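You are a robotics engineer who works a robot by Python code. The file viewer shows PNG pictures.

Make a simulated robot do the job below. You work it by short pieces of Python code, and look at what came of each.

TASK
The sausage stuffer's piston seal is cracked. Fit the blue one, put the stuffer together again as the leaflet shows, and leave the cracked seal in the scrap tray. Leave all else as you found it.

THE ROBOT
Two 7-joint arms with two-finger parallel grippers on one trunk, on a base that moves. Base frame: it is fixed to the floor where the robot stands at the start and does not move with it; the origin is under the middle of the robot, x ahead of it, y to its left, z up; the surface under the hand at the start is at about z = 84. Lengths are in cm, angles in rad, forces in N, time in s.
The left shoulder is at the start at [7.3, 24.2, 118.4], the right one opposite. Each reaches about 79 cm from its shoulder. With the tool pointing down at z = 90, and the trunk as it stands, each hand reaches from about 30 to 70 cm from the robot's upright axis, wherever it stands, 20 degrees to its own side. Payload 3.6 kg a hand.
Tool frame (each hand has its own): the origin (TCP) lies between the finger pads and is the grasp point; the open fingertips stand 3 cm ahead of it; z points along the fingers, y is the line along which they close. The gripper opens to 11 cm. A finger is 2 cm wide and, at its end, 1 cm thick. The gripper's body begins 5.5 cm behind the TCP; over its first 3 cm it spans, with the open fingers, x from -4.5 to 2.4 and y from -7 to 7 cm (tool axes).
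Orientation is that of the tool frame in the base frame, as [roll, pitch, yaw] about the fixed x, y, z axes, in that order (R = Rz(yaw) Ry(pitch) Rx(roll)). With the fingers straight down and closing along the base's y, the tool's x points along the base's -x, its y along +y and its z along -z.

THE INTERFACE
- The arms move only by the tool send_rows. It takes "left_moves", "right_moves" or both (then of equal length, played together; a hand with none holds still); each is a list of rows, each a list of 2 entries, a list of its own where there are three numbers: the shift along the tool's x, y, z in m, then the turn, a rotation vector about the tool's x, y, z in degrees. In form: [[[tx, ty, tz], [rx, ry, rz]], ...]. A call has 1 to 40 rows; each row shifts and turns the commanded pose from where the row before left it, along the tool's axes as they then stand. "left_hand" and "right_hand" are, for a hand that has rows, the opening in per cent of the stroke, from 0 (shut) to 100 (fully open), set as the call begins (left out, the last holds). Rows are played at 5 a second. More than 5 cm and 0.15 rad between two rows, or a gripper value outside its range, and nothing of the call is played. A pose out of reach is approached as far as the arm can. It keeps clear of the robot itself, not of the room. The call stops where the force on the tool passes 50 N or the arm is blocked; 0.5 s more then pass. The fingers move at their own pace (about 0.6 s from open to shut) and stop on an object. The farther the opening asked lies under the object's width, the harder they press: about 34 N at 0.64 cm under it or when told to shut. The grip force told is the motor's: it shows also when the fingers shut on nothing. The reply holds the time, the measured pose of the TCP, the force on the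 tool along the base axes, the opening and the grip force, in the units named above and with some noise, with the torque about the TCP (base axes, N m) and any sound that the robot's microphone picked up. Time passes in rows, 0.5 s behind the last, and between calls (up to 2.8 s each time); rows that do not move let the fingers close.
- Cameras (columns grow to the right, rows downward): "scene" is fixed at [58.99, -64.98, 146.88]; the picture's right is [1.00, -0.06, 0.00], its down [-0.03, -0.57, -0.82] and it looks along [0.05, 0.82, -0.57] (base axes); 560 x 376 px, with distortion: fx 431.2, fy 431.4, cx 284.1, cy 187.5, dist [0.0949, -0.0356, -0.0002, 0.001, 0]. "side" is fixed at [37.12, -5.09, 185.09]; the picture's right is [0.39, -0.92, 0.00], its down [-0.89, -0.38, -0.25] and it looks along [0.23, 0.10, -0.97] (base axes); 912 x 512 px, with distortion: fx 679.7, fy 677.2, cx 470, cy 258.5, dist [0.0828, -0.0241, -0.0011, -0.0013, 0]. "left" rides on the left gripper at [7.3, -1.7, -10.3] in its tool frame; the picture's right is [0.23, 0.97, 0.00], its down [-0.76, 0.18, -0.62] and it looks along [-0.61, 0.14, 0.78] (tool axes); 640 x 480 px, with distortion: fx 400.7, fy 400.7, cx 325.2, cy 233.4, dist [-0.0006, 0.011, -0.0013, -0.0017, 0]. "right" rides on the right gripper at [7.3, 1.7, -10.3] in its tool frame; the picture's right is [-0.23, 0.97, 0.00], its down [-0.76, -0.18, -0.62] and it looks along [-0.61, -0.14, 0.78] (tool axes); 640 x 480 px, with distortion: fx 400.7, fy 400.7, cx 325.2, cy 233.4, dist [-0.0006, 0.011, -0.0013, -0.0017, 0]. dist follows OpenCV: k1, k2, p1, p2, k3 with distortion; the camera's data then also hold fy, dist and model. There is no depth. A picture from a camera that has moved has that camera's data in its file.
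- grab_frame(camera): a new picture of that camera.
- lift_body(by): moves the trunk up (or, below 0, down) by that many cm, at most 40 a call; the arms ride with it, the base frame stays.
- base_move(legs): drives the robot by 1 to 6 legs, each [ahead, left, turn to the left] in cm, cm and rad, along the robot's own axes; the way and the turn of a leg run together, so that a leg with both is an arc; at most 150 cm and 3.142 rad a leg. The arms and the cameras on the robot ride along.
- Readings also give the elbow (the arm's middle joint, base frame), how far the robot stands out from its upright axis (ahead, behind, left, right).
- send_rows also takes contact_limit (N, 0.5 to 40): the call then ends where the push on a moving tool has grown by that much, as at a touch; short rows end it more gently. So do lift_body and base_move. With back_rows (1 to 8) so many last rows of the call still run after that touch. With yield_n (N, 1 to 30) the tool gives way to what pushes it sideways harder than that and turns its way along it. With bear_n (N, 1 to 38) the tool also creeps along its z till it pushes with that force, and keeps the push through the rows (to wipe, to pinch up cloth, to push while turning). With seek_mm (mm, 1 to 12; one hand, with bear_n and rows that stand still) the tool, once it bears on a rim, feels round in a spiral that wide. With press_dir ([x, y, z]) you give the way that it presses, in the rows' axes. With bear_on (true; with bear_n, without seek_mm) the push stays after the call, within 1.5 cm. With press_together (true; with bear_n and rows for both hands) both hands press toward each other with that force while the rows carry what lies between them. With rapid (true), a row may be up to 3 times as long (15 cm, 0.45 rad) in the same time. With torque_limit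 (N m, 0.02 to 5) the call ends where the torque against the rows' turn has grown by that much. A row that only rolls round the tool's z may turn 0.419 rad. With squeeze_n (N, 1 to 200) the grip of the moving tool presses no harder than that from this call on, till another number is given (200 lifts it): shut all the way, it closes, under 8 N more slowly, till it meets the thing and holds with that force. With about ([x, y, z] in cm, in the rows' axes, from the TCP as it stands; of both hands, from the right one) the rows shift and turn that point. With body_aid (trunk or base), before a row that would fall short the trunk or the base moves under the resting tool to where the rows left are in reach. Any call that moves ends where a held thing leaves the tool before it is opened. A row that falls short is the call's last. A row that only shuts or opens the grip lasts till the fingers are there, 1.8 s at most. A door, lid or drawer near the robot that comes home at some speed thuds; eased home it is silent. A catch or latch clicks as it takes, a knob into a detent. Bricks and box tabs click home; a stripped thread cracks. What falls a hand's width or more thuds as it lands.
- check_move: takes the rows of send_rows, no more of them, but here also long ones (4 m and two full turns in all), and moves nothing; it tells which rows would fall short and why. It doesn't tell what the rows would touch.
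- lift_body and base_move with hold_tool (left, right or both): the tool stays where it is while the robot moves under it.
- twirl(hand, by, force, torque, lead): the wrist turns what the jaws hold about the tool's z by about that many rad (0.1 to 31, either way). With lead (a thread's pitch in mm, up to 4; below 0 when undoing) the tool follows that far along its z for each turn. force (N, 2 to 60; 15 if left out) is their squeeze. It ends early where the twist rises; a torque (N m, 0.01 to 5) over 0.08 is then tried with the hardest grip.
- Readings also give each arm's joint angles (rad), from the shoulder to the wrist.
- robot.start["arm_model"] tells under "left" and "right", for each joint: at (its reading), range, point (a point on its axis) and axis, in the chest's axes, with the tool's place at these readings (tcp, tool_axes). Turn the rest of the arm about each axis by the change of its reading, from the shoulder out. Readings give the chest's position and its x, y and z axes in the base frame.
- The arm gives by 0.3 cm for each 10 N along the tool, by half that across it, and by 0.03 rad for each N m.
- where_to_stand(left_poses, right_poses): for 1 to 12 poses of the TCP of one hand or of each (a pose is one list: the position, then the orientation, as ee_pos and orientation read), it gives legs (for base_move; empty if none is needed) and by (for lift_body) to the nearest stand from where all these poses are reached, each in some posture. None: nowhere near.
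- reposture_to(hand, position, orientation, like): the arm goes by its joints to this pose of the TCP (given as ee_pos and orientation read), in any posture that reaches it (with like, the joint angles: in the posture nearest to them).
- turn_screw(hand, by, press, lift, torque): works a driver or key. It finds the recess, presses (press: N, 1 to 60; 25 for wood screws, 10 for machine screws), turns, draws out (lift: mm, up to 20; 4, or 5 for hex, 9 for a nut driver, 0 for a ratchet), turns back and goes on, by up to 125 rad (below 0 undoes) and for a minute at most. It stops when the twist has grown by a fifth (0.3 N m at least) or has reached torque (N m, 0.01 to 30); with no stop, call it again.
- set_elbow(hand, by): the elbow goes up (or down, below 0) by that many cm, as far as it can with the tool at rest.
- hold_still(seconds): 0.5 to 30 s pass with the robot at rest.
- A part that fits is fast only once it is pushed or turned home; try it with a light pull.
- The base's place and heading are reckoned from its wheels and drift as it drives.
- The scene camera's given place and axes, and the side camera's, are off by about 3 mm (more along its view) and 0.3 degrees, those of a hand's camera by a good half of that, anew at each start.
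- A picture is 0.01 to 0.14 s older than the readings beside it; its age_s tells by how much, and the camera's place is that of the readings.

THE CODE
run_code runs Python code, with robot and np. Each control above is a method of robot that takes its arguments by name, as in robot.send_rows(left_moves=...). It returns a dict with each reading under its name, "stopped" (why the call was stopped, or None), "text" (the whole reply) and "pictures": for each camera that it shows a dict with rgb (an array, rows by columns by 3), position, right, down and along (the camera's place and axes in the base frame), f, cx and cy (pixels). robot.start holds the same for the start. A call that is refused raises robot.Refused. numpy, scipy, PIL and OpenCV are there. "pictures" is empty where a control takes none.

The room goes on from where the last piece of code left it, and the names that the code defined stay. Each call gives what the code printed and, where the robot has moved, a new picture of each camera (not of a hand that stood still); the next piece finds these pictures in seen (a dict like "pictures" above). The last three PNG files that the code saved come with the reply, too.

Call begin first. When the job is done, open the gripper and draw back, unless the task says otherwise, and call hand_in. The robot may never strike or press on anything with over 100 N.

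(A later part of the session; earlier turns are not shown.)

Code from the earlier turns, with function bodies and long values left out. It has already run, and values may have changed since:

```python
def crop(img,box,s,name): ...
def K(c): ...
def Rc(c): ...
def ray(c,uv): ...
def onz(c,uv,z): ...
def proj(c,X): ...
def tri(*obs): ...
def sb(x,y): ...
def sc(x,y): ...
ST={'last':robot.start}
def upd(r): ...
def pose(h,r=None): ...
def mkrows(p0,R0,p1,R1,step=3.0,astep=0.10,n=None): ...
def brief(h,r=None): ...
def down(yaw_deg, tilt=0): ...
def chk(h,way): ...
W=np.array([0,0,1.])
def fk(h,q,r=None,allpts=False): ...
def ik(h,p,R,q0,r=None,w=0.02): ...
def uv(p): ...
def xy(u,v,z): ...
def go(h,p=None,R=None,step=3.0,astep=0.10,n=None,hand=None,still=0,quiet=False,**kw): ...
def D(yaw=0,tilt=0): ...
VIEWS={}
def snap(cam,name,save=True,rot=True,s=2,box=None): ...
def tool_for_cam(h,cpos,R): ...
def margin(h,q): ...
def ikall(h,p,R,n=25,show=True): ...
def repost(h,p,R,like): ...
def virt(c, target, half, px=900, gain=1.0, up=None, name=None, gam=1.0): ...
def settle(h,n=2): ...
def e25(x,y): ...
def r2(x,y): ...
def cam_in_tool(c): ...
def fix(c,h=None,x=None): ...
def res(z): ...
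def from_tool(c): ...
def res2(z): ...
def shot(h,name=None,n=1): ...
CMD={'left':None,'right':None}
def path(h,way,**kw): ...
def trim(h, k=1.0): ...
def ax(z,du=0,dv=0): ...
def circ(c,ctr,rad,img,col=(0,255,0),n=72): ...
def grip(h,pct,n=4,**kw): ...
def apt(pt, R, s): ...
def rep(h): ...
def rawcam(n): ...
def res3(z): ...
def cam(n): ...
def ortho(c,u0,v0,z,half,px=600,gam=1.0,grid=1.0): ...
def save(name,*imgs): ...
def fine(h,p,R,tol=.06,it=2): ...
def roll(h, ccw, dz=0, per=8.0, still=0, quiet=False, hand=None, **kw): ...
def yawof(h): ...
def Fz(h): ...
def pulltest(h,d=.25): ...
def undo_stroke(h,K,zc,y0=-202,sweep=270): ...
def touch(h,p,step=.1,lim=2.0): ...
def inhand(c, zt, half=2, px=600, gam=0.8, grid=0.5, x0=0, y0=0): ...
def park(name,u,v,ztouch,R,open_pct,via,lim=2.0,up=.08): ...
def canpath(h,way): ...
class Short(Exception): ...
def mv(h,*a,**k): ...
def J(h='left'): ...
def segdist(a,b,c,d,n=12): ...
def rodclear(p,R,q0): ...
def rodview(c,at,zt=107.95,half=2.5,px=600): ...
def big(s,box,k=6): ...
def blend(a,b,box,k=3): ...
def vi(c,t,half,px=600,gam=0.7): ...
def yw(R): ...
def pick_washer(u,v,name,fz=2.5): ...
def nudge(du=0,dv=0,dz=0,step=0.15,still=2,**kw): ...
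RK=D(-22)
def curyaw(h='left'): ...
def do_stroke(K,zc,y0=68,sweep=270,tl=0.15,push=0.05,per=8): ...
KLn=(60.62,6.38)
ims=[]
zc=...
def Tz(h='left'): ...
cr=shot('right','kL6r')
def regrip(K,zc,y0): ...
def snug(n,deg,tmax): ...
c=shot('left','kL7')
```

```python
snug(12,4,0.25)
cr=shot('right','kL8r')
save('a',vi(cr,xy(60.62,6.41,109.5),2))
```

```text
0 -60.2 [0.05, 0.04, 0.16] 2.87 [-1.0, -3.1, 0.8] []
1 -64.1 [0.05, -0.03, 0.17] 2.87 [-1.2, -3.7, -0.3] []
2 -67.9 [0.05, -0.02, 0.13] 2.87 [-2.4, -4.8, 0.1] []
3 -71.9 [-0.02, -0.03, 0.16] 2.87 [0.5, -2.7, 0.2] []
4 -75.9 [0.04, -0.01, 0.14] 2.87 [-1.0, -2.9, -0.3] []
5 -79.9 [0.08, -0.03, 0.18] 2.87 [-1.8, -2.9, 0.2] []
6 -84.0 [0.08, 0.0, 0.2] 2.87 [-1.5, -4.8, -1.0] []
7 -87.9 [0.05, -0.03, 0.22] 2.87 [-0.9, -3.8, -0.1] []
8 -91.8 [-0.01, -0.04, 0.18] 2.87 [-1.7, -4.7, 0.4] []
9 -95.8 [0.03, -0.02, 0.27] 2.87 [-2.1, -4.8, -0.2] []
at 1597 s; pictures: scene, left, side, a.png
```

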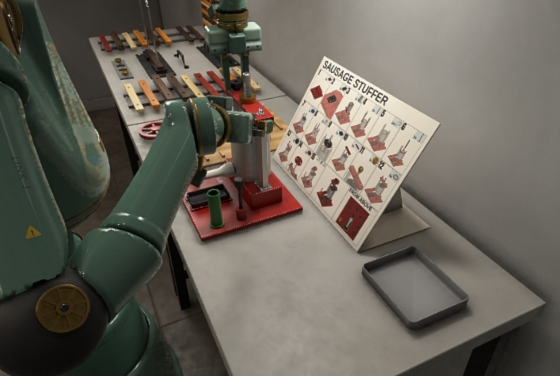

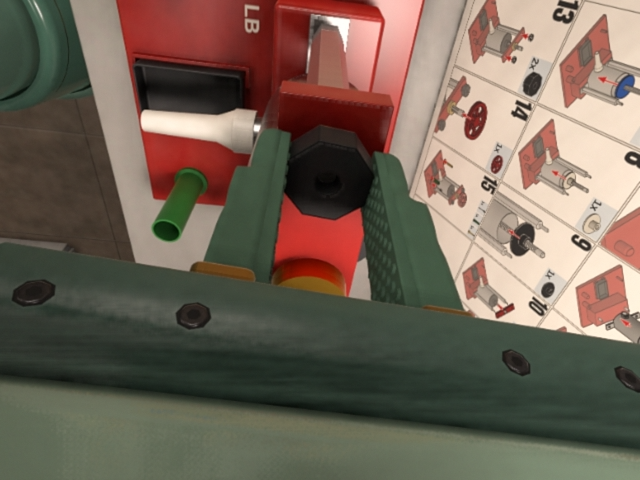

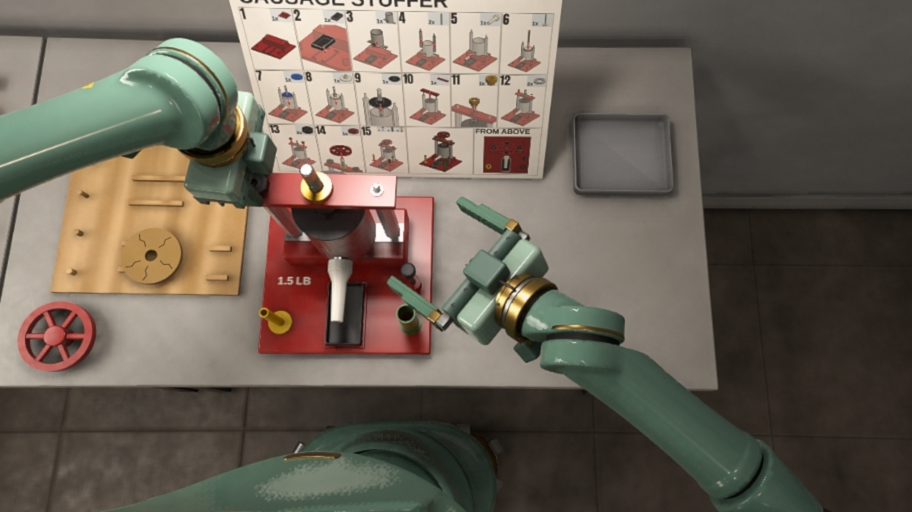

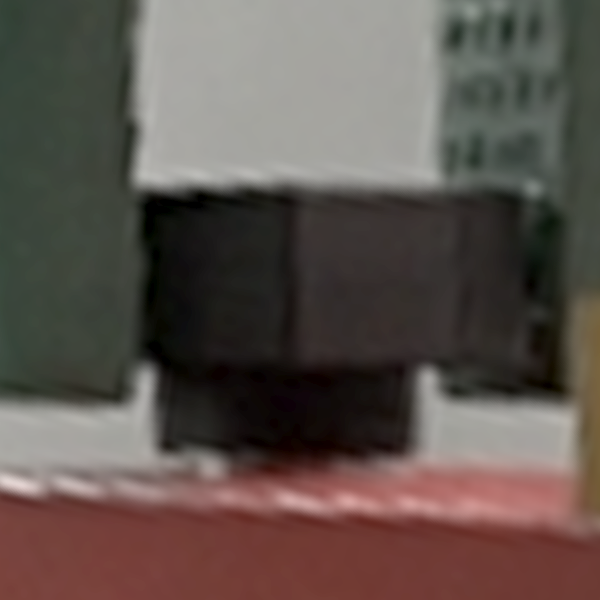

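```python
grip('left',38,4)
nudge(0,0,4.5,step=0.7,still=1)
c=shot('left','kL9')
roll('left',-22-curyaw(),per=12,still=1)
way=[(xy(62,14,116.5),RK),(xy(66,19,104),RK),(xy(71,20.7,94),RK)]
print(canpath('left',way))
path('left',way,step=2.5)
r=robot.lift_body(by=-2.2); upd(r); CMD['left']=None; CMD['right']=None
print(r['stopped']); rep('left'); rep('right'); print(J('left'))
print(canpath('left',[(xy(73.48,20.71,91),RK),(xy(73.48,20.71,88.0),RK)]))
```

```text
l uv=[ 60.6    6.26 111.91] err=[-0.02 -0.12  0.03] aerr=[-0.1  0.4  0.2] F=[-1.3  0.5  0. ] T=[-0.    0.02  0.  ] w=4.16 g=0.0 
l uv=[ 60.88   6.53 116.35] err=[ 0.26  0.15 -0.03] aerr=[-0.1  0.4  0.2] F=[0.1 0.6 0.6] T=[ 0.03  0.02 -0.02] w=4.16 g=0.1 
l uv=[ 60.9    6.56 116.36] err=[ 0.28  0.18 -0.02] aerr=[0.1 0.1 0.1] F=[-0.8 -0.5 -1. ] T=[-0.03  0.02 -0.01] w=4.16 g=0.1 
True
l uv=[71.08 20.7  93.86] err=[ 0.08  0.   -0.14] aerr=[ 0.1  0.5 -0.3] F=[-0.7 -0.7  0.5] T=[ 0.05  0.02 -0.02] w=4.16 g=0.0 
None
l uv=[71.08 20.68 91.73] F=[ 0.5 -0.2  0.1] T=[ 0.02  0.   -0.01] w=4.16 g=0.1 
r uv=[ 51.85 -15.98 109.85] F=[-0.  -0.6 -0.2] T=[-0.01  0.03 -0.01] w=11.0 g=0.1 
[ 1.04  0.35 -1.09  0.92  1.52 -1.73  0.6 ] elbow [ 45.  31. 116.] chest z 131.83
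None
True
at 1608 s; pictures: scene, right, left, side
```

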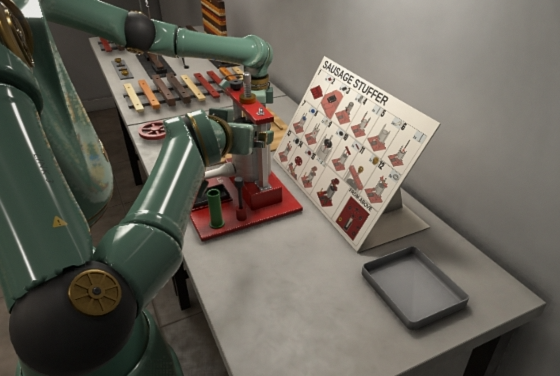

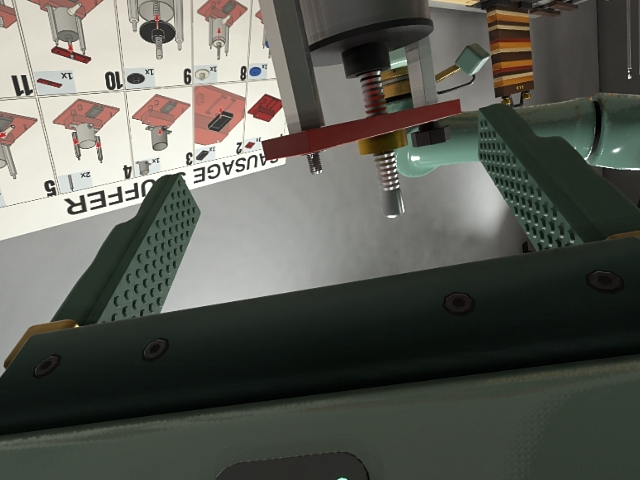

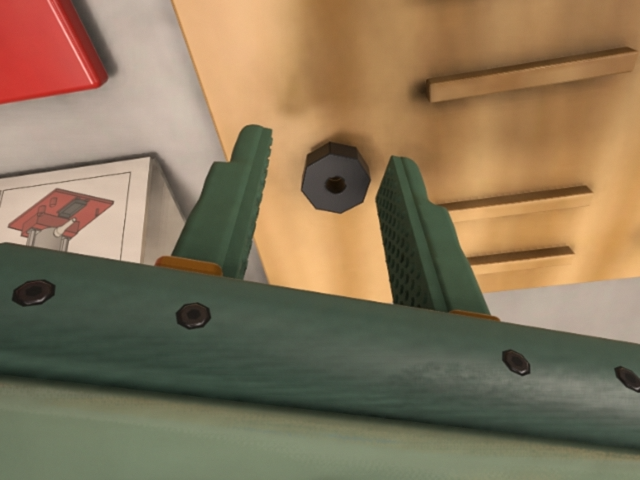

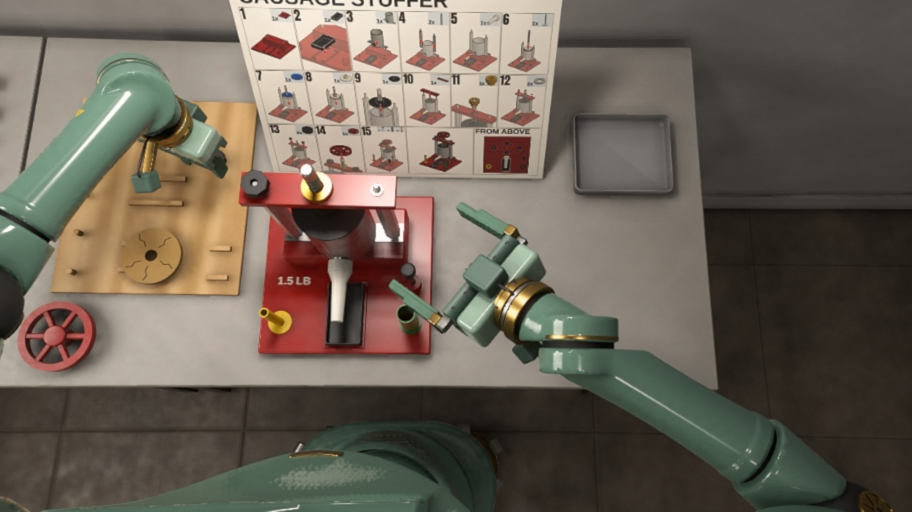

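```python
mv('left',xy(73.45,20.71,91),RK,step=1.0)
fine('left',xy(73.45,20.71,90.2),RK)
c=shot('left','kn2')
pt=uv(c['tool'][0]); print(pt)
save('a',inhand(c,pt[2]-86.55,2.2),ortho(c,73.45,20.71,86.55,2.2,600,0.7,0.5))
```

```text
l uv=[73.53 20.84 91.14] err=[0.08 0.13 0.14] aerr=[-0.1 -0.1  0.3] F=[-0.4 -0.6 -0.5] T=[-0.02  0.02  0.  ] w=4.16 g=0.1 
l uv=[73.61 20.58 90.29] err=[ 0.16 -0.13  0.09] aerr=[ 0.1  0.  -0. ] F=[-0.2  0.4  0. ] T=[ 0.02 -0.03 -0.01] w=4.16 g=0.0 
[73.558 20.597 90.314]
at 1613 s; pictures: scene, left, side, a.png
```

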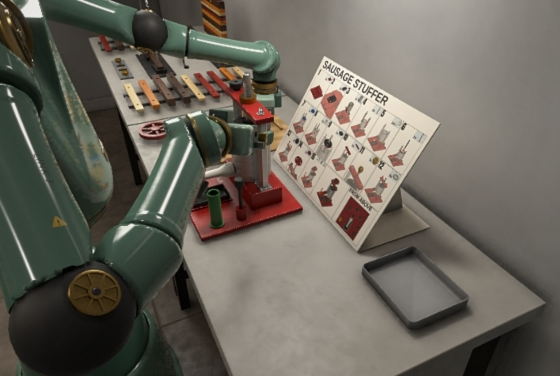

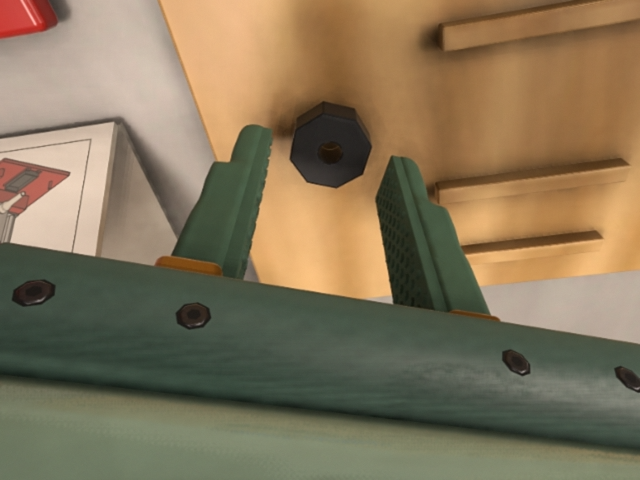

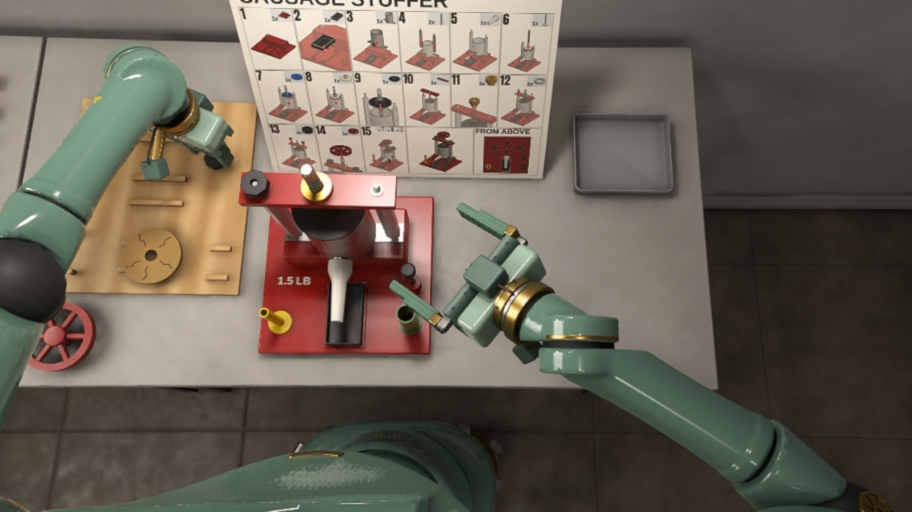

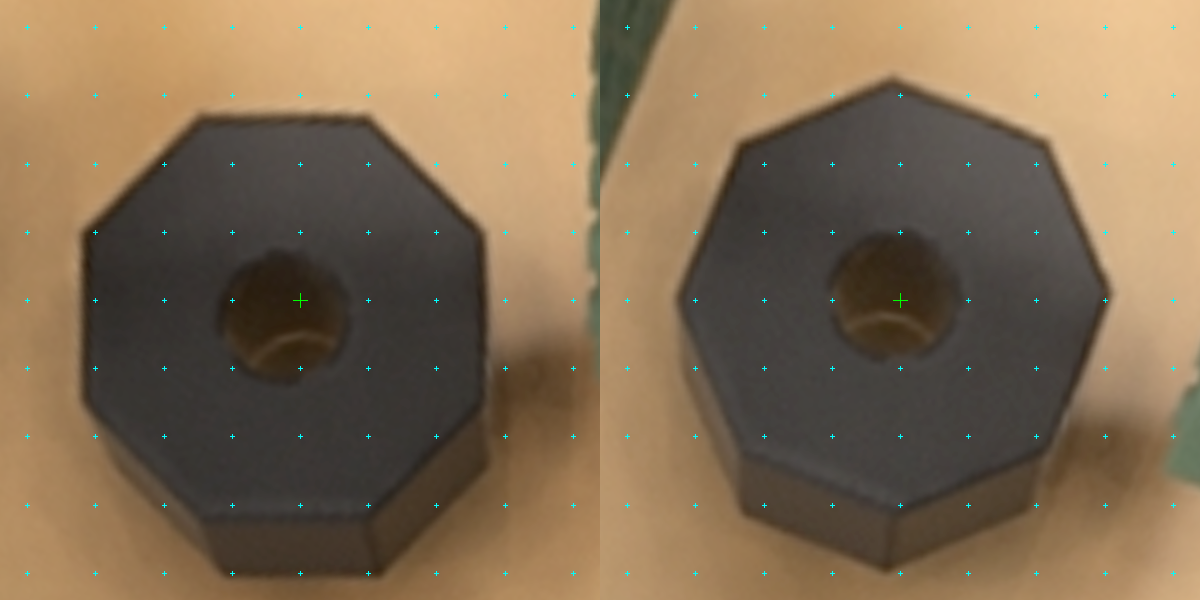

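```python
P=xy(73.44,20.76,88.15)
mv('left',P+W*0.8,RK,step=0.3,contact_limit=3)
mv('left',P,RK,step=0.3,contact_limit=3)
fine('left',P,RK)
grip('left',0,7,squeeze_n=30)
zg=uv(pose('left')[0])[2]
mv('left',P+W*4,RK,step=0.6)
c0=shot('left','kRh2')
mv('left',xy(68,20,100),RK,step=1.5)
r=robot.lift_body(by=2.2); upd(r); CMD['left']=None; CMD['right']=None
print(r['stopped']); rep('left'); rep('right')
way=[(xy(62,16,120.5),RK),(xy(60.7,-7.6,120.5),RK),(xy(60.7,-7.6,116),RK)]
print(canpath('left',way))
path('left',way,step=2)
fine('left',xy(60.7,-7.6,115.6),RK)
c1=shot('left','kR3')
fine('left',xy(60.7,-7.6,113.6),RK)
c=shot('left','kR4'); cr=shot('right','kR4r')
p1=uv(c1['tool'][0]); pt=uv(c['tool'][0]); print(zg,p1,pt)
save('b',inhand(c,1.6,2.2))
save('a',inhand(c1,p1[2]-108.55,1.5,grid=0.25),inhand(c,pt[2]-108.55,1.5,grid=0.25),vi(cr,xy(60.7,-7.61,110),2))
```

```text
l uv=[73.47 20.71 88.99] err=[ 0.03 -0.05  0.04] aerr=[ 0.1  0.  -0. ] F=[0.  1.4 0.8] T=[-0.01  0.   -0.04] w=4.16 g=0.1 
l uv=[73.46 20.76 88.15] err=[0.02 0.   0.  ] aerr=[ 0.1  0.  -0. ] F=[-0.6 -0.3 -0.5] T=[-0.03 -0.02  0.05] w=4.16 g=0.1 
l uv=[73.58 20.69 88.05] err=[ 0.14 -0.07 -0.1 ] aerr=[ 0.1  0.  -0. ] F=[-1.1  0.   0.8] T=[-0.   -0.03  0.  ] w=4.16 g=0.0 
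l uv=[73.55 20.73 88.25] err=[ 0.11 -0.03  0.1 ] aerr=[ 0.1  0.  -0. ] F=[-0.5 -1.3  0.9] T=[-0.01  0.04  0.02] w=2.87 g=30.2 
l uv=[73.51 20.75 91.91] err=[ 0.07 -0.01 -0.24] aerr=[ 0.1  0.1 -0. ] F=[-0.8 -0.2 -0.6] T=[-0.03 -0.02  0.01] w=2.87 g=29.8 
l uv=[ 68.22  20.12 100.02] err=[0.22 0.12 0.02] aerr=[ 0.  -0.1  0.1] F=[-0.1 -0.3  0.2] T=[0.   0.03 0.02] w=2.87 g=30.1 
None
l uv=[ 68.03  20.04 102.18] F=[ 0.2 -0.8  0. ] T=[ 0.02 -0.01  0.  ] w=2.87 g=29.5 
r uv=[ 51.92 -16.01 112.17] F=[0.2 0.7 1.2] T=[-0.02  0.07 -0.01] w=11.0 g=0.0 
True
l uv=[ 60.63  -7.62 115.94] err=[-0.07 -0.02 -0.06] aerr=[-0.1 -0.3 -0. ] F=[ 0.3  0.2 -0.2] T=[ 0.03  0.03 -0.01] w=2.87 g=30.5 
l uv=[ 60.78  -7.7  115.56] err=[ 0.08 -0.1  -0.04] aerr=[0.2 0.2 0.1] F=[-0.3 -0.1 -0.3] T=[0.02 0.   0.02] w=2.87 g=30.0 
l uv=[ 60.8   -7.44 113.57] err=[ 0.1   0.16 -0.03] aerr=[ 0.1 -0.2  0.1] F=[ 0.7 -0.3 -0.1] T=[ 0.01 -0.03  0.04] w=2.87 g=30.3 
88.25 [ 60.749  -7.714 115.655] [ 60.753  -7.549 113.566]
at 1638 s; pictures: scene, right, left, side, b.png, a.png
```

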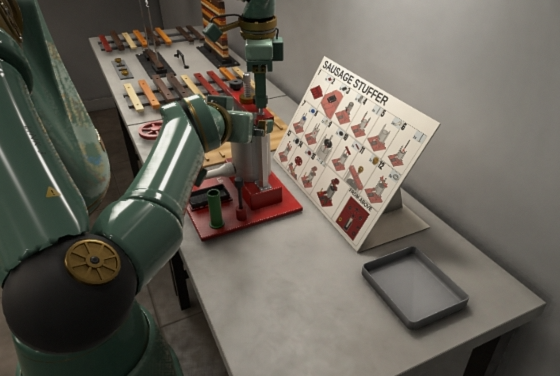

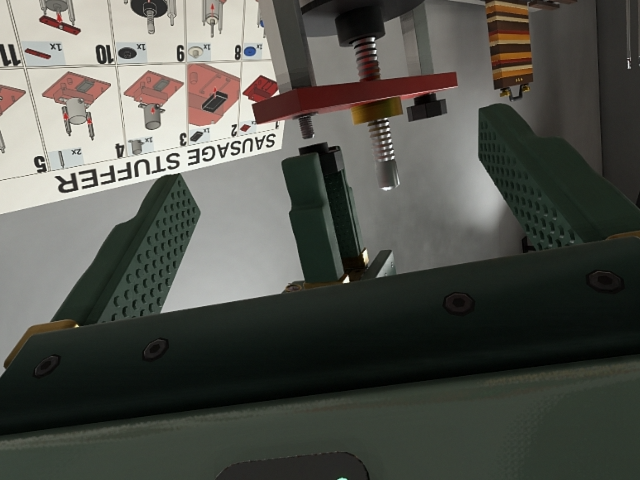

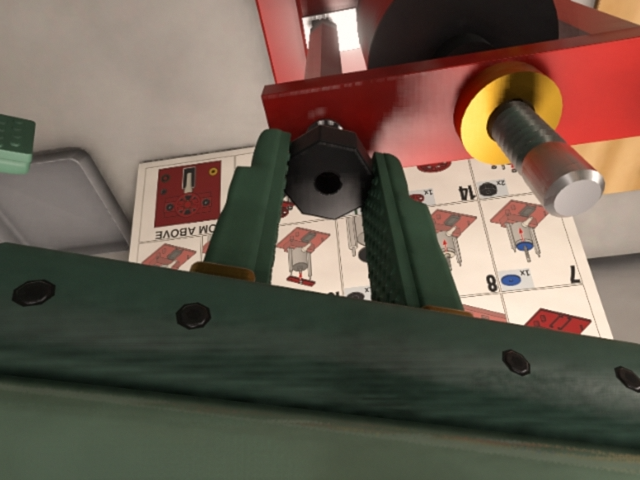

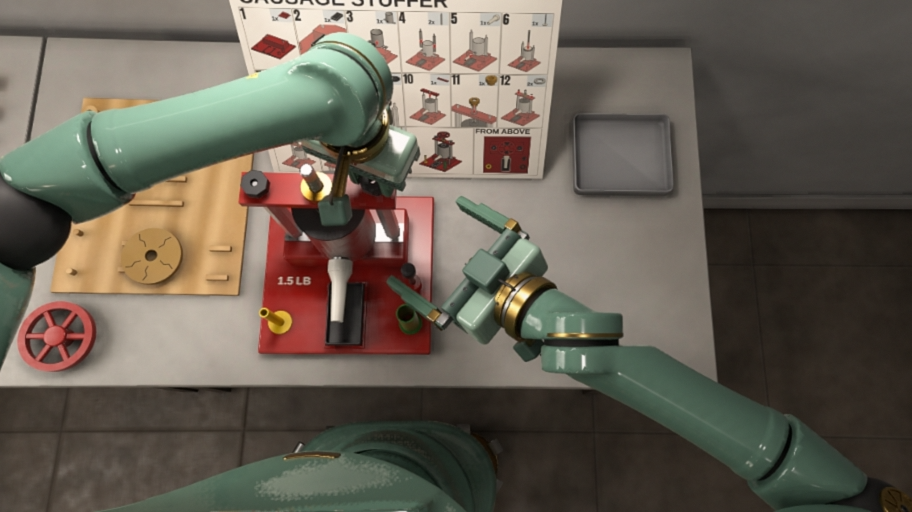

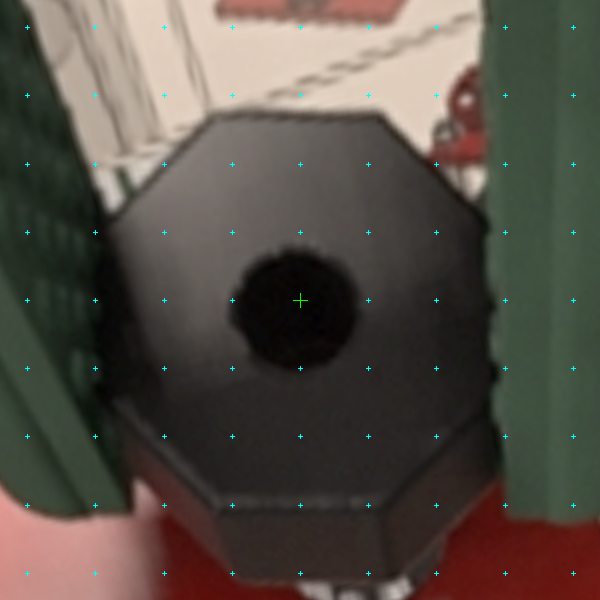

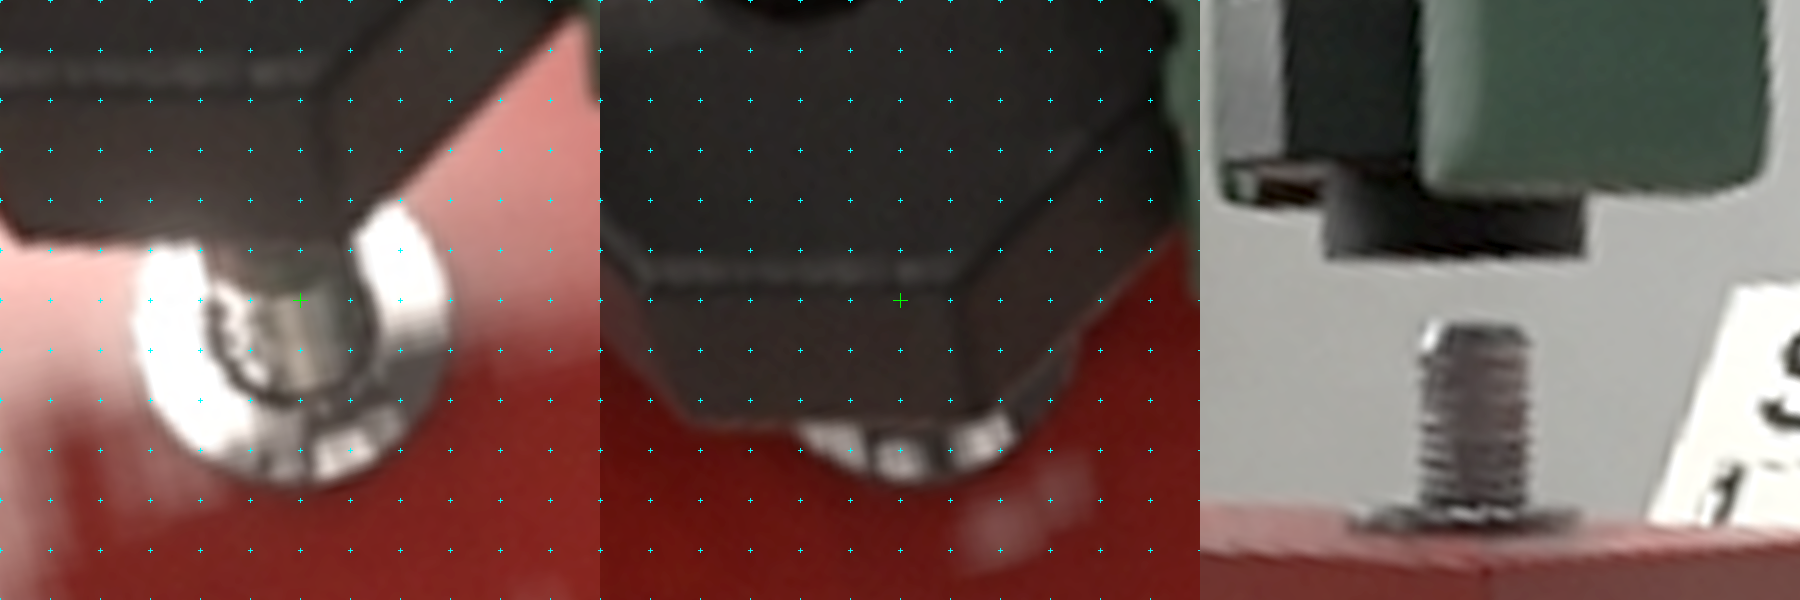

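```python
nudge(-0.02,-0.13,-0.1,step=0.1)
cr0=shot('right','tmp'); i0=vi(cr0,xy(60.7,-7.61,110),2)
p=uv(CMD['left'][0])
touch('left',xy(p[0],p[1],112.0),step=0.08,lim=2.5)
c=shot('left','kR5'); cr=shot('right','kR5r')
pt=uv(c['tool'][0]); print(pt)
save('a',i0,inhand(c,1.6,2.2),vi(cr,xy(60.7,-7.61,109.5),2))
```

```text
l uv=[ 60.66  -7.65 113.48] err=[-0.02  0.08 -0.02] aerr=[ 0.1 -0.2  0.1] F=[-1.2 -0.  -0.2] T=[0.01 0.02 0.01] w=2.87 g=29.7 
l uv=[ 60.75  -7.55 112.76] err=[0.07 0.18 0.  ] aerr=[-0.  -0.2  0.1] F=[ 1.3 -1.2 -0.2] T=[-0.05 -0.04 -0.01] w=2.87 g=29.6 TOUCH 
[ 60.7    -7.592 112.753]
at 1643 s; pictures: scene, left, side, a.png
```

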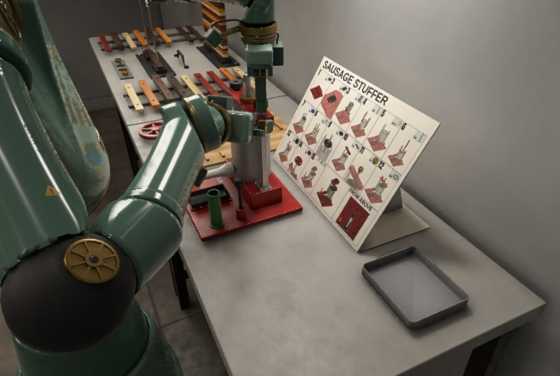

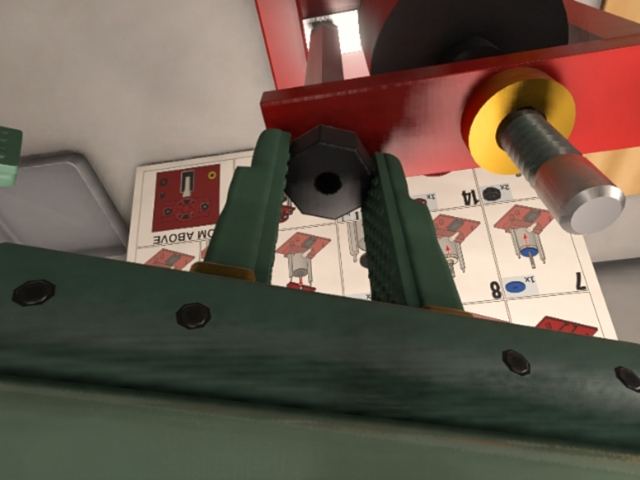

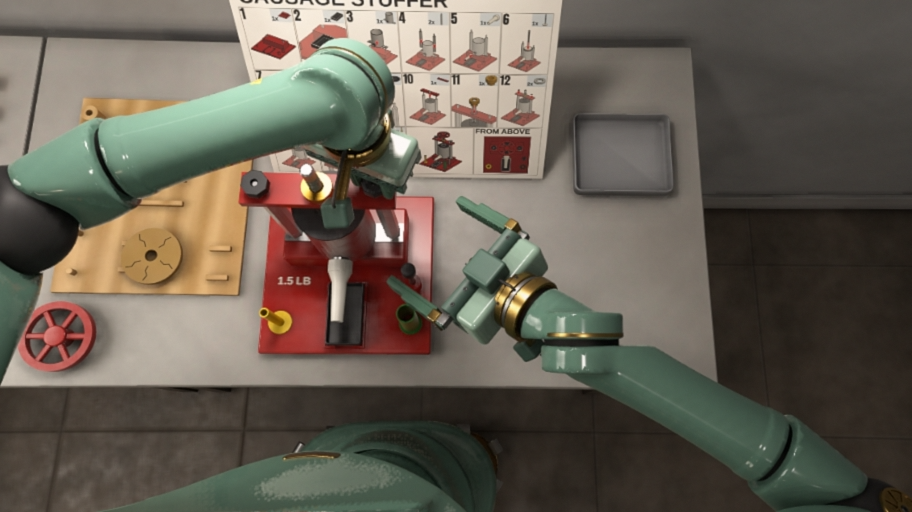

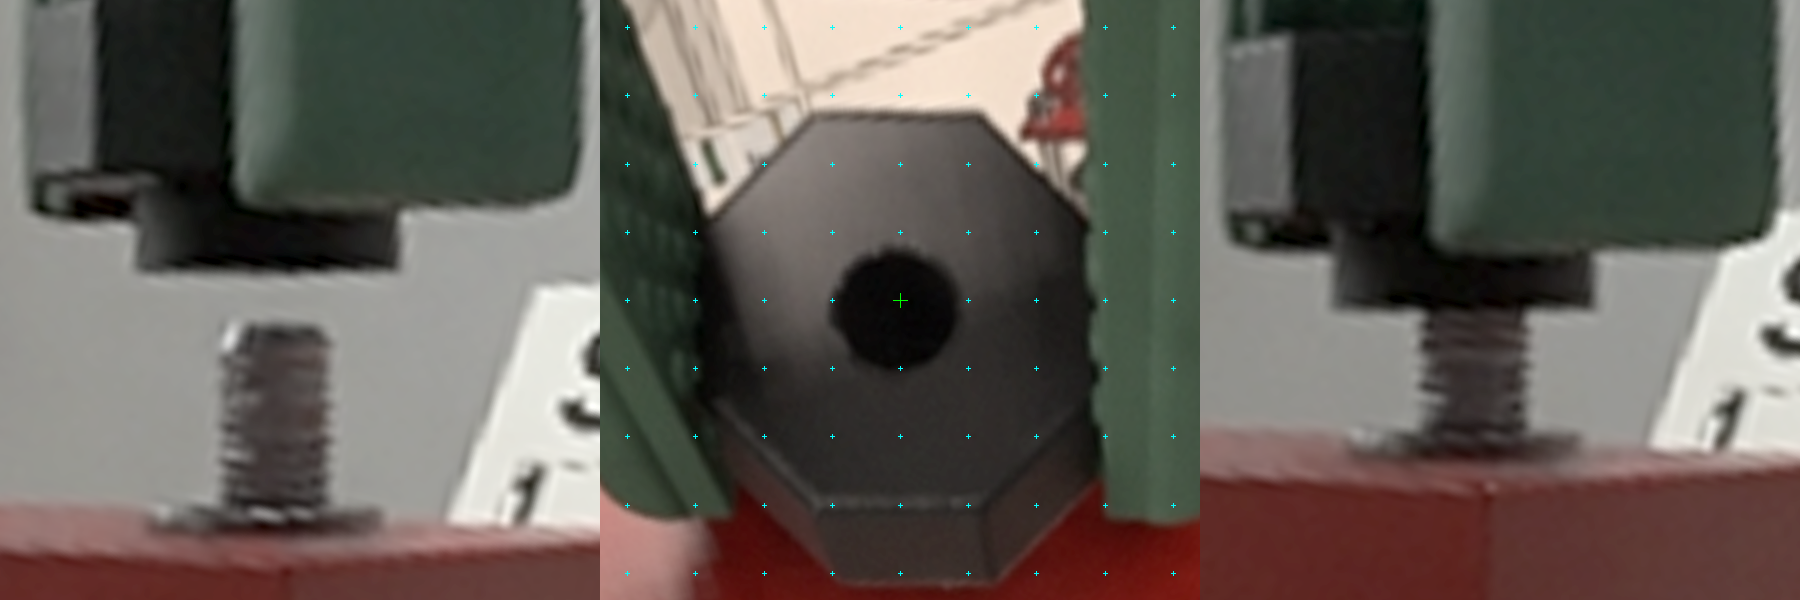

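```python
nudge(0.03,-0.06,0.0,step=0.1)
p=uv(CMD['left'][0])
touch('left',xy(p[0],p[1],112.0),step=0.06,lim=2.5)
c=shot('left','kR5'); cr=shot('right','kR5r')
pt=uv(c['tool'][0]); print(pt)
save('a',inhand(c,1.6,2.2),vi(cr,xy(60.7,-7.61,109.5),2))
```

```text
l uv=[ 60.79  -7.57 112.81] err=[0.08 0.22 0.05] aerr=[ 0.1 -0.2  0.1] F=[ 0.2 -1.1 -1.1] T=[-0.01  0.02  0.  ] w=2.87 g=30.0 
l uv=[ 60.76  -7.55 112.33] err=[0.05 0.24 0.  ] aerr=[ 0.1 -0.2  0.1] F=[2.5 0.8 1.4] T=[-0.01  0.04 -0.01] w=2.87 g=29.9 TOUCH 
[ 60.714  -7.613 112.387]
at 1647 s; pictures: scene, left, side, a.png
```

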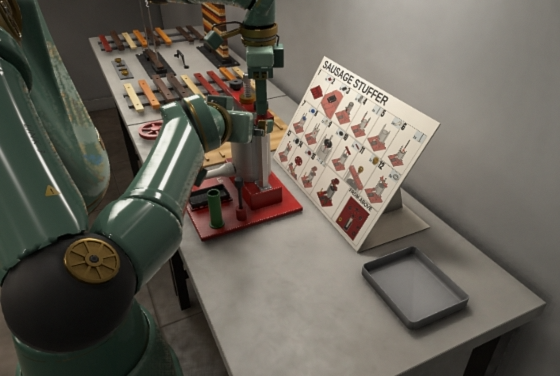

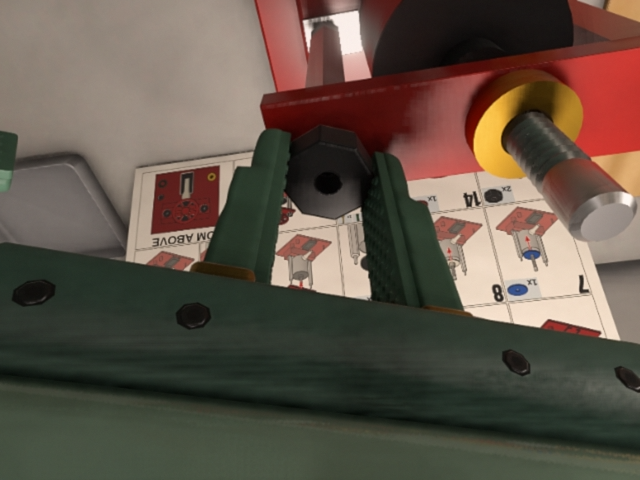

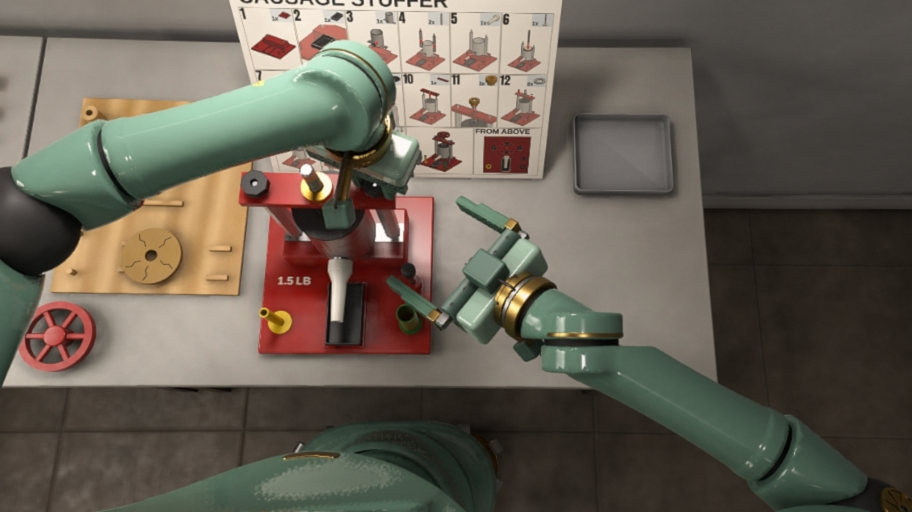

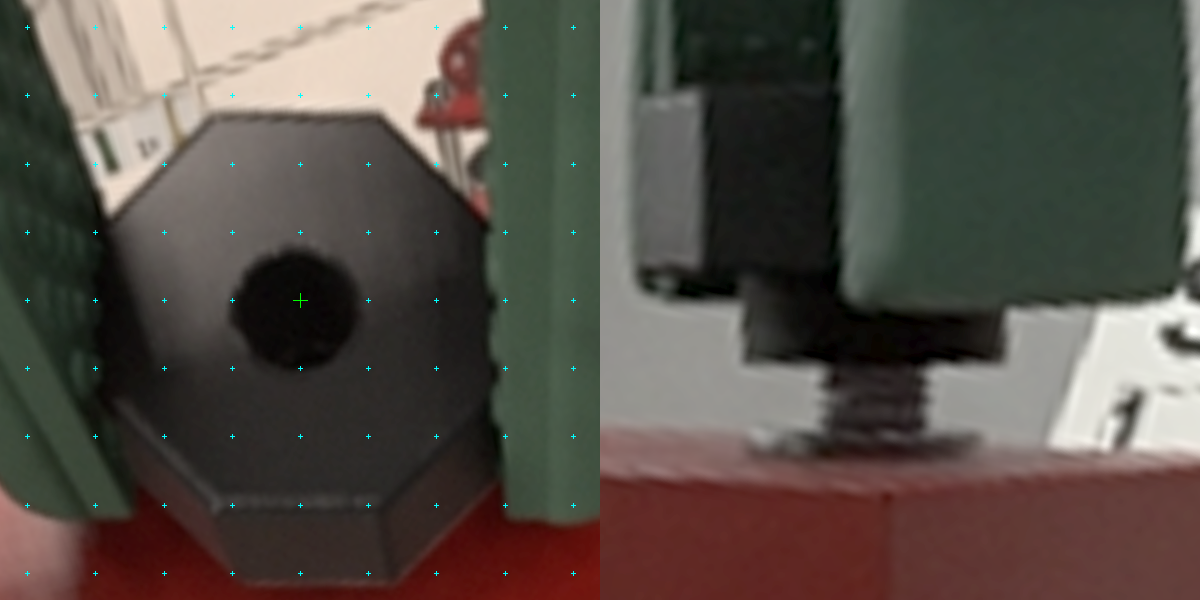

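```python
nudge(0,0.05,-0.03,still=2)
r=roll('left',-90,dz=-0.03,per=8,still=2,torque_limit=0.25)
print(curyaw())
KRn=(60.66,-7.58)
r=do_stroke(KRn,112.3)
pulltest('left')
cr=shot('right','tmp')
save('a',vi(cr,xy(60.7,-7.61,109.5),2))
```

```text
l uv=[ 60.76  -7.55 112.33] err=[0.05 0.19 0.03] aerr=[ 0.1 -0.2  0.1] F=[ 2.2 -0.9  1.5] T=[-0.01 -0.01  0.02] w=2.87 g=29.7 
l uv=[ 60.56  -7.75 112.3 ] err=[-0.15 -0.01  0.03] aerr=[-0.1  0.1 -0.4] F=[-1.4 -2.  -1.1] T=[-0.01 -0.05  0.  ] w=2.87 g=30.5 
-112.37266836932993
l uv=[ 60.63  -7.59 112.26] err=[-0.03 -0.01 -0.04] aerr=[ 0.1 -0.1 -0.1] F=[ 0.4 -0.1  0. ] T=[-0.01  0.03 -0.01] w=4.17 g=0.1 
l uv=[ 60.75  -7.54 112.38] err=[0.09 0.04 0.08] aerr=[-0.1 -0.4 -0.2] F=[ 2.3 -0.9  1.1] T=[-0.02 -0.08  0.02] w=2.88 g=29.7 
l uv=[ 60.66  -7.64 112.24] err=[-0.   -0.06  0.08] aerr=[ 0.  -0.1 -0.2] F=[ 4.5 -5.2 -0.4] T=[-0.   -0.05  0.01] w=2.88 g=29.8 
   yaw -202.2 stopped None
  pull: F -0.4->-4.1, z 112.24->112.24 []
at 1668 s; pictures: scene, left, side, a.png
```

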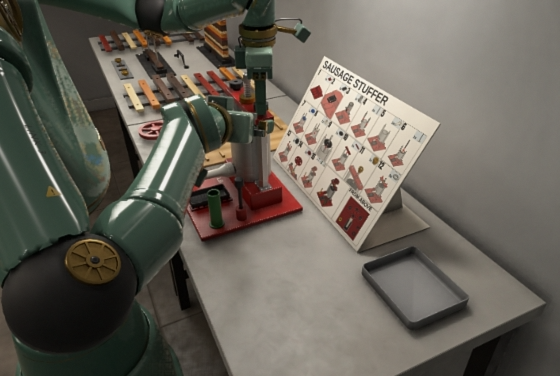

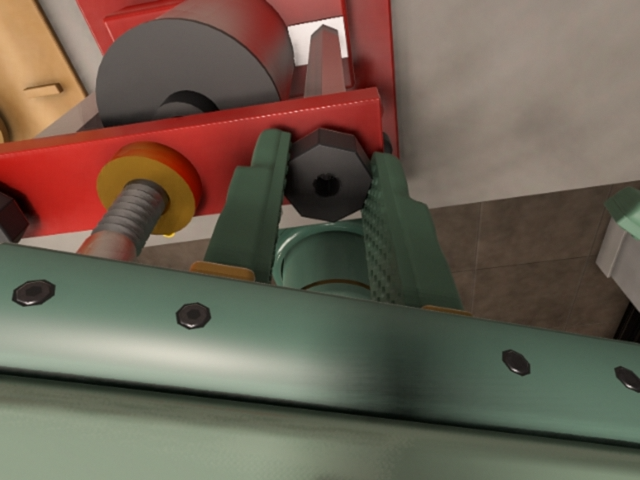

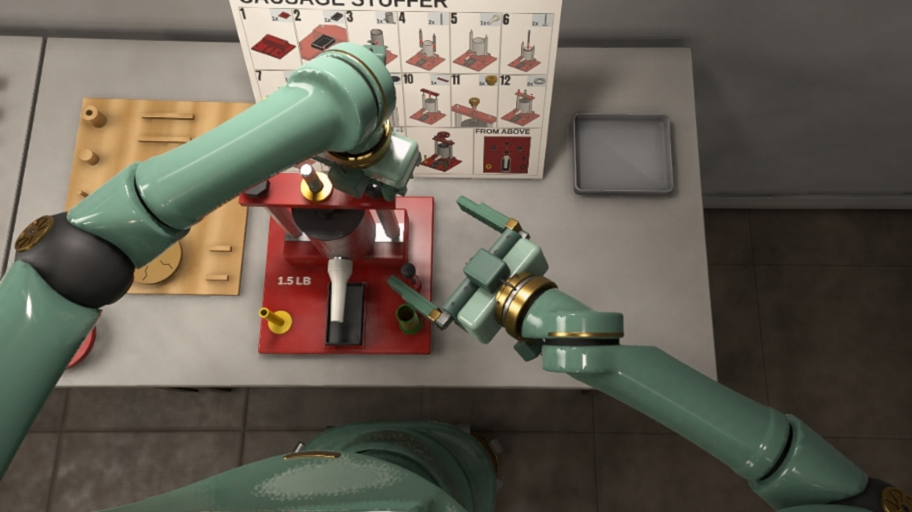

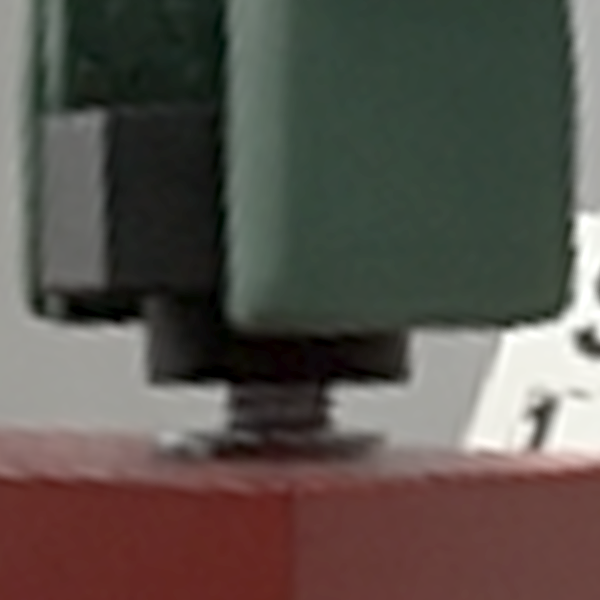

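```python
KRn=(60.69,-7.64)
ims=[]
zc=112.2
for k in range(5):
    r=do_stroke(KRn,zc,push=0.03)
    cr=shot('right','tmp'); ims.append(vi(cr,xy(60.7,-7.61,109.5),2,360))
    zc=max(zc-0.094,111.95)
    if CMD['left'] is None or abs(curyaw()+202)>4: break
print(k)
save('a',*ims)
```

```text
l uv=[ 60.81  -7.64 112.16] err=[ 0.12  0.   -0.04] aerr=[ 0.  -0.1 -0.3] F=[-0.5 -0.6  1. ] T=[-0.05 -0.01  0.  ] w=4.15 g=0.1 
l uv=[ 60.83  -7.65 112.21] err=[ 0.14 -0.01  0.01] aerr=[ 0.1  0.  -0.3] F=[ 0.5 -0.2  0.9] T=[-0.01  0.01 -0.01] w=2.88 g=29.9 
l uv=[ 60.82  -7.63 112.12] err=[0.13 0.01 0.04] aerr=[-0.  -0.1 -0.3] F=[-1.4  0.1  0.2] T=[0.04 0.02 0.01] w=2.88 g=29.2 
   yaw -202.3 stopped None
l uv=[ 60.7   -7.59 112.14] err=[0.01 0.05 0.03] aerr=[-0.2  0.  -0.3] F=[ 0.7 -0.7  0.1] T=[0.04 0.02 0.01] w=4.19 g=0.0 
l uv=[ 60.74  -7.5  112.1 ] err=[ 0.05  0.14 -0.01] aerr=[-0.2 -0.   0.1] F=[ 2.   0.3 -0.3] T=[-0.03 -0.01  0.04] w=2.9 g=29.0 
l uv=[ 60.63  -7.57 111.96] err=[-0.06  0.07 -0.02] aerr=[-0.   0.  -0.1] F=[-3.1 -2.7  0.2] T=[-0.04  0.03  0.04] w=2.9 g=28.9 
   yaw -202.1 stopped None
l uv=[ 60.59  -7.55 111.93] err=[-0.1   0.09 -0.08] aerr=[-0.1 -0.4  0.3] F=[0.4 0.4 1. ] T=[ 0.03 -0.    0.  ] w=4.21 g=0.0 
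l uv=[ 60.68  -7.76 112.05] err=[-0.01 -0.12  0.04] aerr=[-0.1 -0.4  0.3] F=[ 1.8 -1.   1.3] T=[-0.02 -0.05 -0.03] w=2.89 g=30.1 
l uv=[ 60.87  -7.55 111.94] err=[0.18 0.09 0.05] aerr=[ 0.2 -0.3  0.1] F=[ 5.8  0.6 -0.7] T=[-0.02 -0.01  0.01] w=2.89 g=29.9 
   yaw -201.9 stopped None
l uv=[ 60.79  -7.4  111.99] err=[0.1  0.24 0.04] aerr=[-0.5 -0.2  0.4] F=[-0.1 -0.3 -0.1] T=[ 0.01 -0.01 -0.01] w=4.15 g=0.2 
l uv=[ 60.64  -7.66 112.03] err=[-0.05 -0.02  0.08] aerr=[-0.4 -0.3 -0.1] F=[-1.3  0.7  1.7] T=[ 0.03 -0.    0.03] w=2.86 g=30.4 
l uv=[ 60.57  -7.69 112.03] F=[ 1.6 -1.6 -0.3] T=[-0.02 -0.03 -0.1 ] w=2.86 g=30.3 STOP stopped in row 33 (left hand): the torque grew by the amount asked; the commanded pose is now the measured one 
   yaw -189.5 stopped None
3
at 1742 s; pictures: scene, left, side, a.png
```

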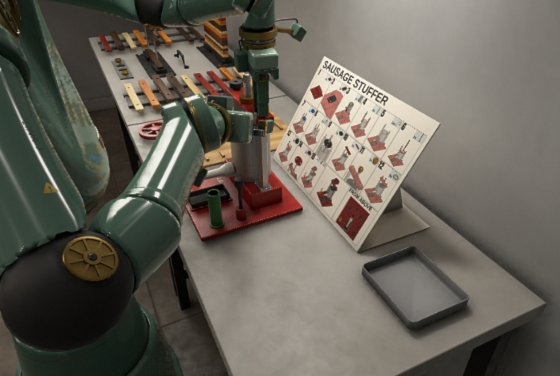

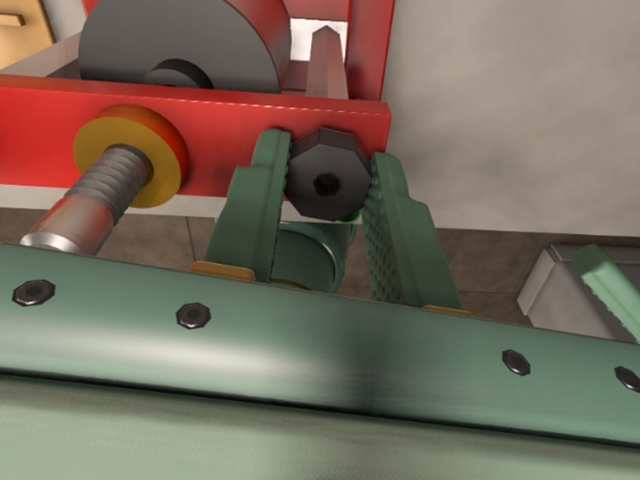

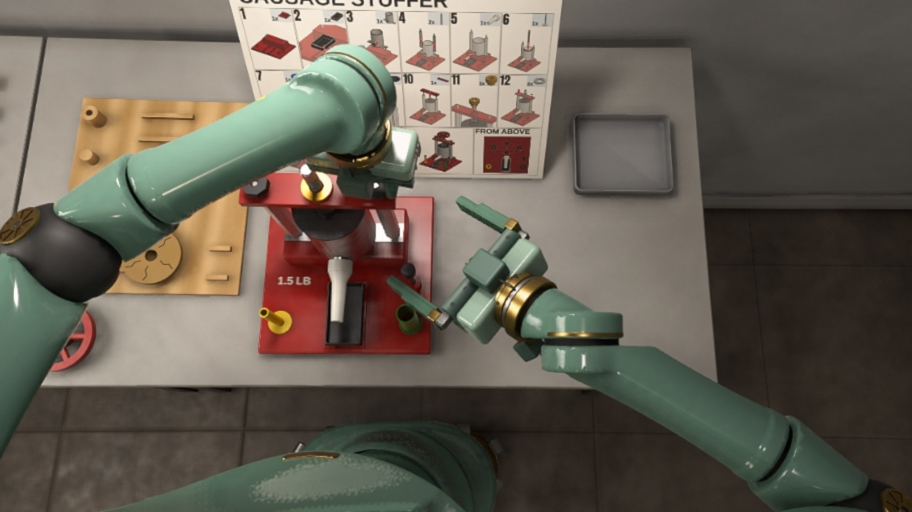

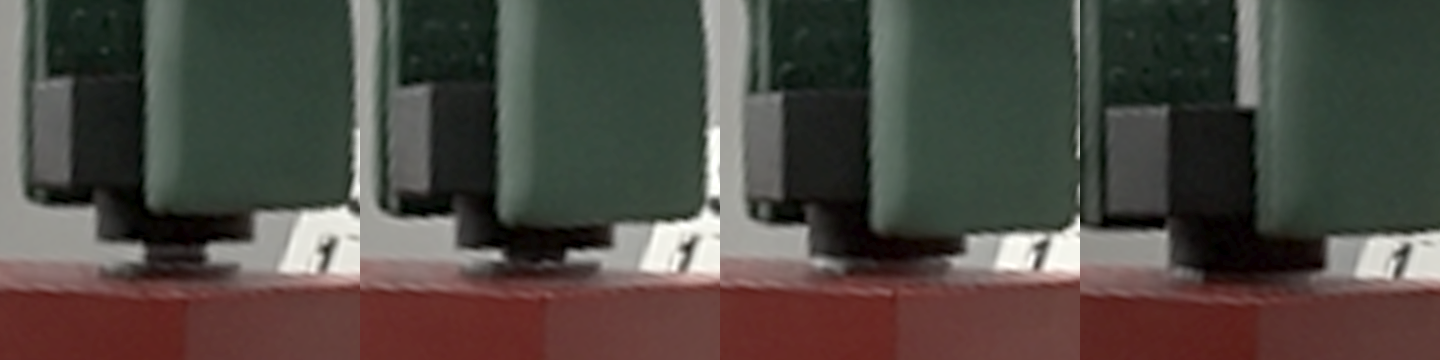

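```python
save('b',ortho(VIEWS['kL9'],60.62,6.41,110.3,2.2,600,0.6,0.5),ortho(VIEWS['kLg'],60.62,6.41,110.3,2.2,600,0.6,0.5))
print([l for l in ST['last']['text'].split('\n') if 'heard' in l or 'sound' in l])
mv('left',pose('left')[0],pose('left')[1],still=1,quiet=True)
regrip(KRn,111.9,curyaw()+180)
snug(14,4,0.22)
c=shot('left','kR7')
cr=shot('right','kR7r')
save('a',inhand(c,1.55,2.2),vi(cr,xy(60.7,-7.61,109.5),2))
```

```text
[]
l uv=[ 60.75  -7.62 111.8 ] err=[ 0.06  0.02 -0.1 ] aerr=[-0.5  0.1  0.3] F=[ 1.6  0.3 -0.5] T=[-0.01 -0.01  0.04] w=4.17 g=0.0 
l uv=[ 60.71  -7.59 111.84] err=[ 0.02  0.05 -0.06] aerr=[-0.2  0.2  0.4] F=[-1.5  0.8  1.4] T=[ 0.06  0.01 -0.01] w=2.89 g=33.6 
0 -13.0 [0.03, 0.04, 0.08] 2.89 [-2.1, 2.4, 1.7] []
1 -17.0 [-0.01, -0.03, 0.13] 2.89 [-1.9, 0.1, 0.5] []
2 -20.9 [0.0, -0.01, 0.12] 2.89 [-0.6, -0.3, 0.2] []
3 -24.7 [-0.01, -0.01, 0.14] 2.89 [-2.5, -0.4, 0.1] []
4 -29.0 [0.01, -0.01, 0.11] 2.89 [-0.4, -0.5, 0.1] []
5 -32.5 [0.01, 0.01, 0.17] 2.89 [-1.8, -0.4, -0.8] []
6 -36.7 [0.0, 0.02, 0.13] 2.89 [-1.2, 0.2, -0.2] []
7 -40.7 [0.02, 0.02, 0.16] 2.89 [-1.8, -0.5, 1.6] []
8 -44.6 [0.0, -0.02, 0.12] 2.89 [-1.6, -0.1, 1.3] []
9 -48.9 [-0.01, 0.01, 0.16] 2.89 [-2.0, 0.5, 0.4] []
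10 -52.7 [0.01, 0.01, 0.12] 2.89 [-2.8, 0.3, 0.2] []
11 -56.7 [0.0, -0.01, 0.16] 2.89 [-1.6, 0.2, 1.0] []
12 -60.6 [-0.01, -0.02, 0.15] 2.89 [-1.6, -0.2, 0.5] []
13 -64.5 [0.0, -0.01, 0.19] 2.89 [-1.5, -2.7, 0.5] []
at 1768 s; pictures: scene, left, side, b.png, a.png
```

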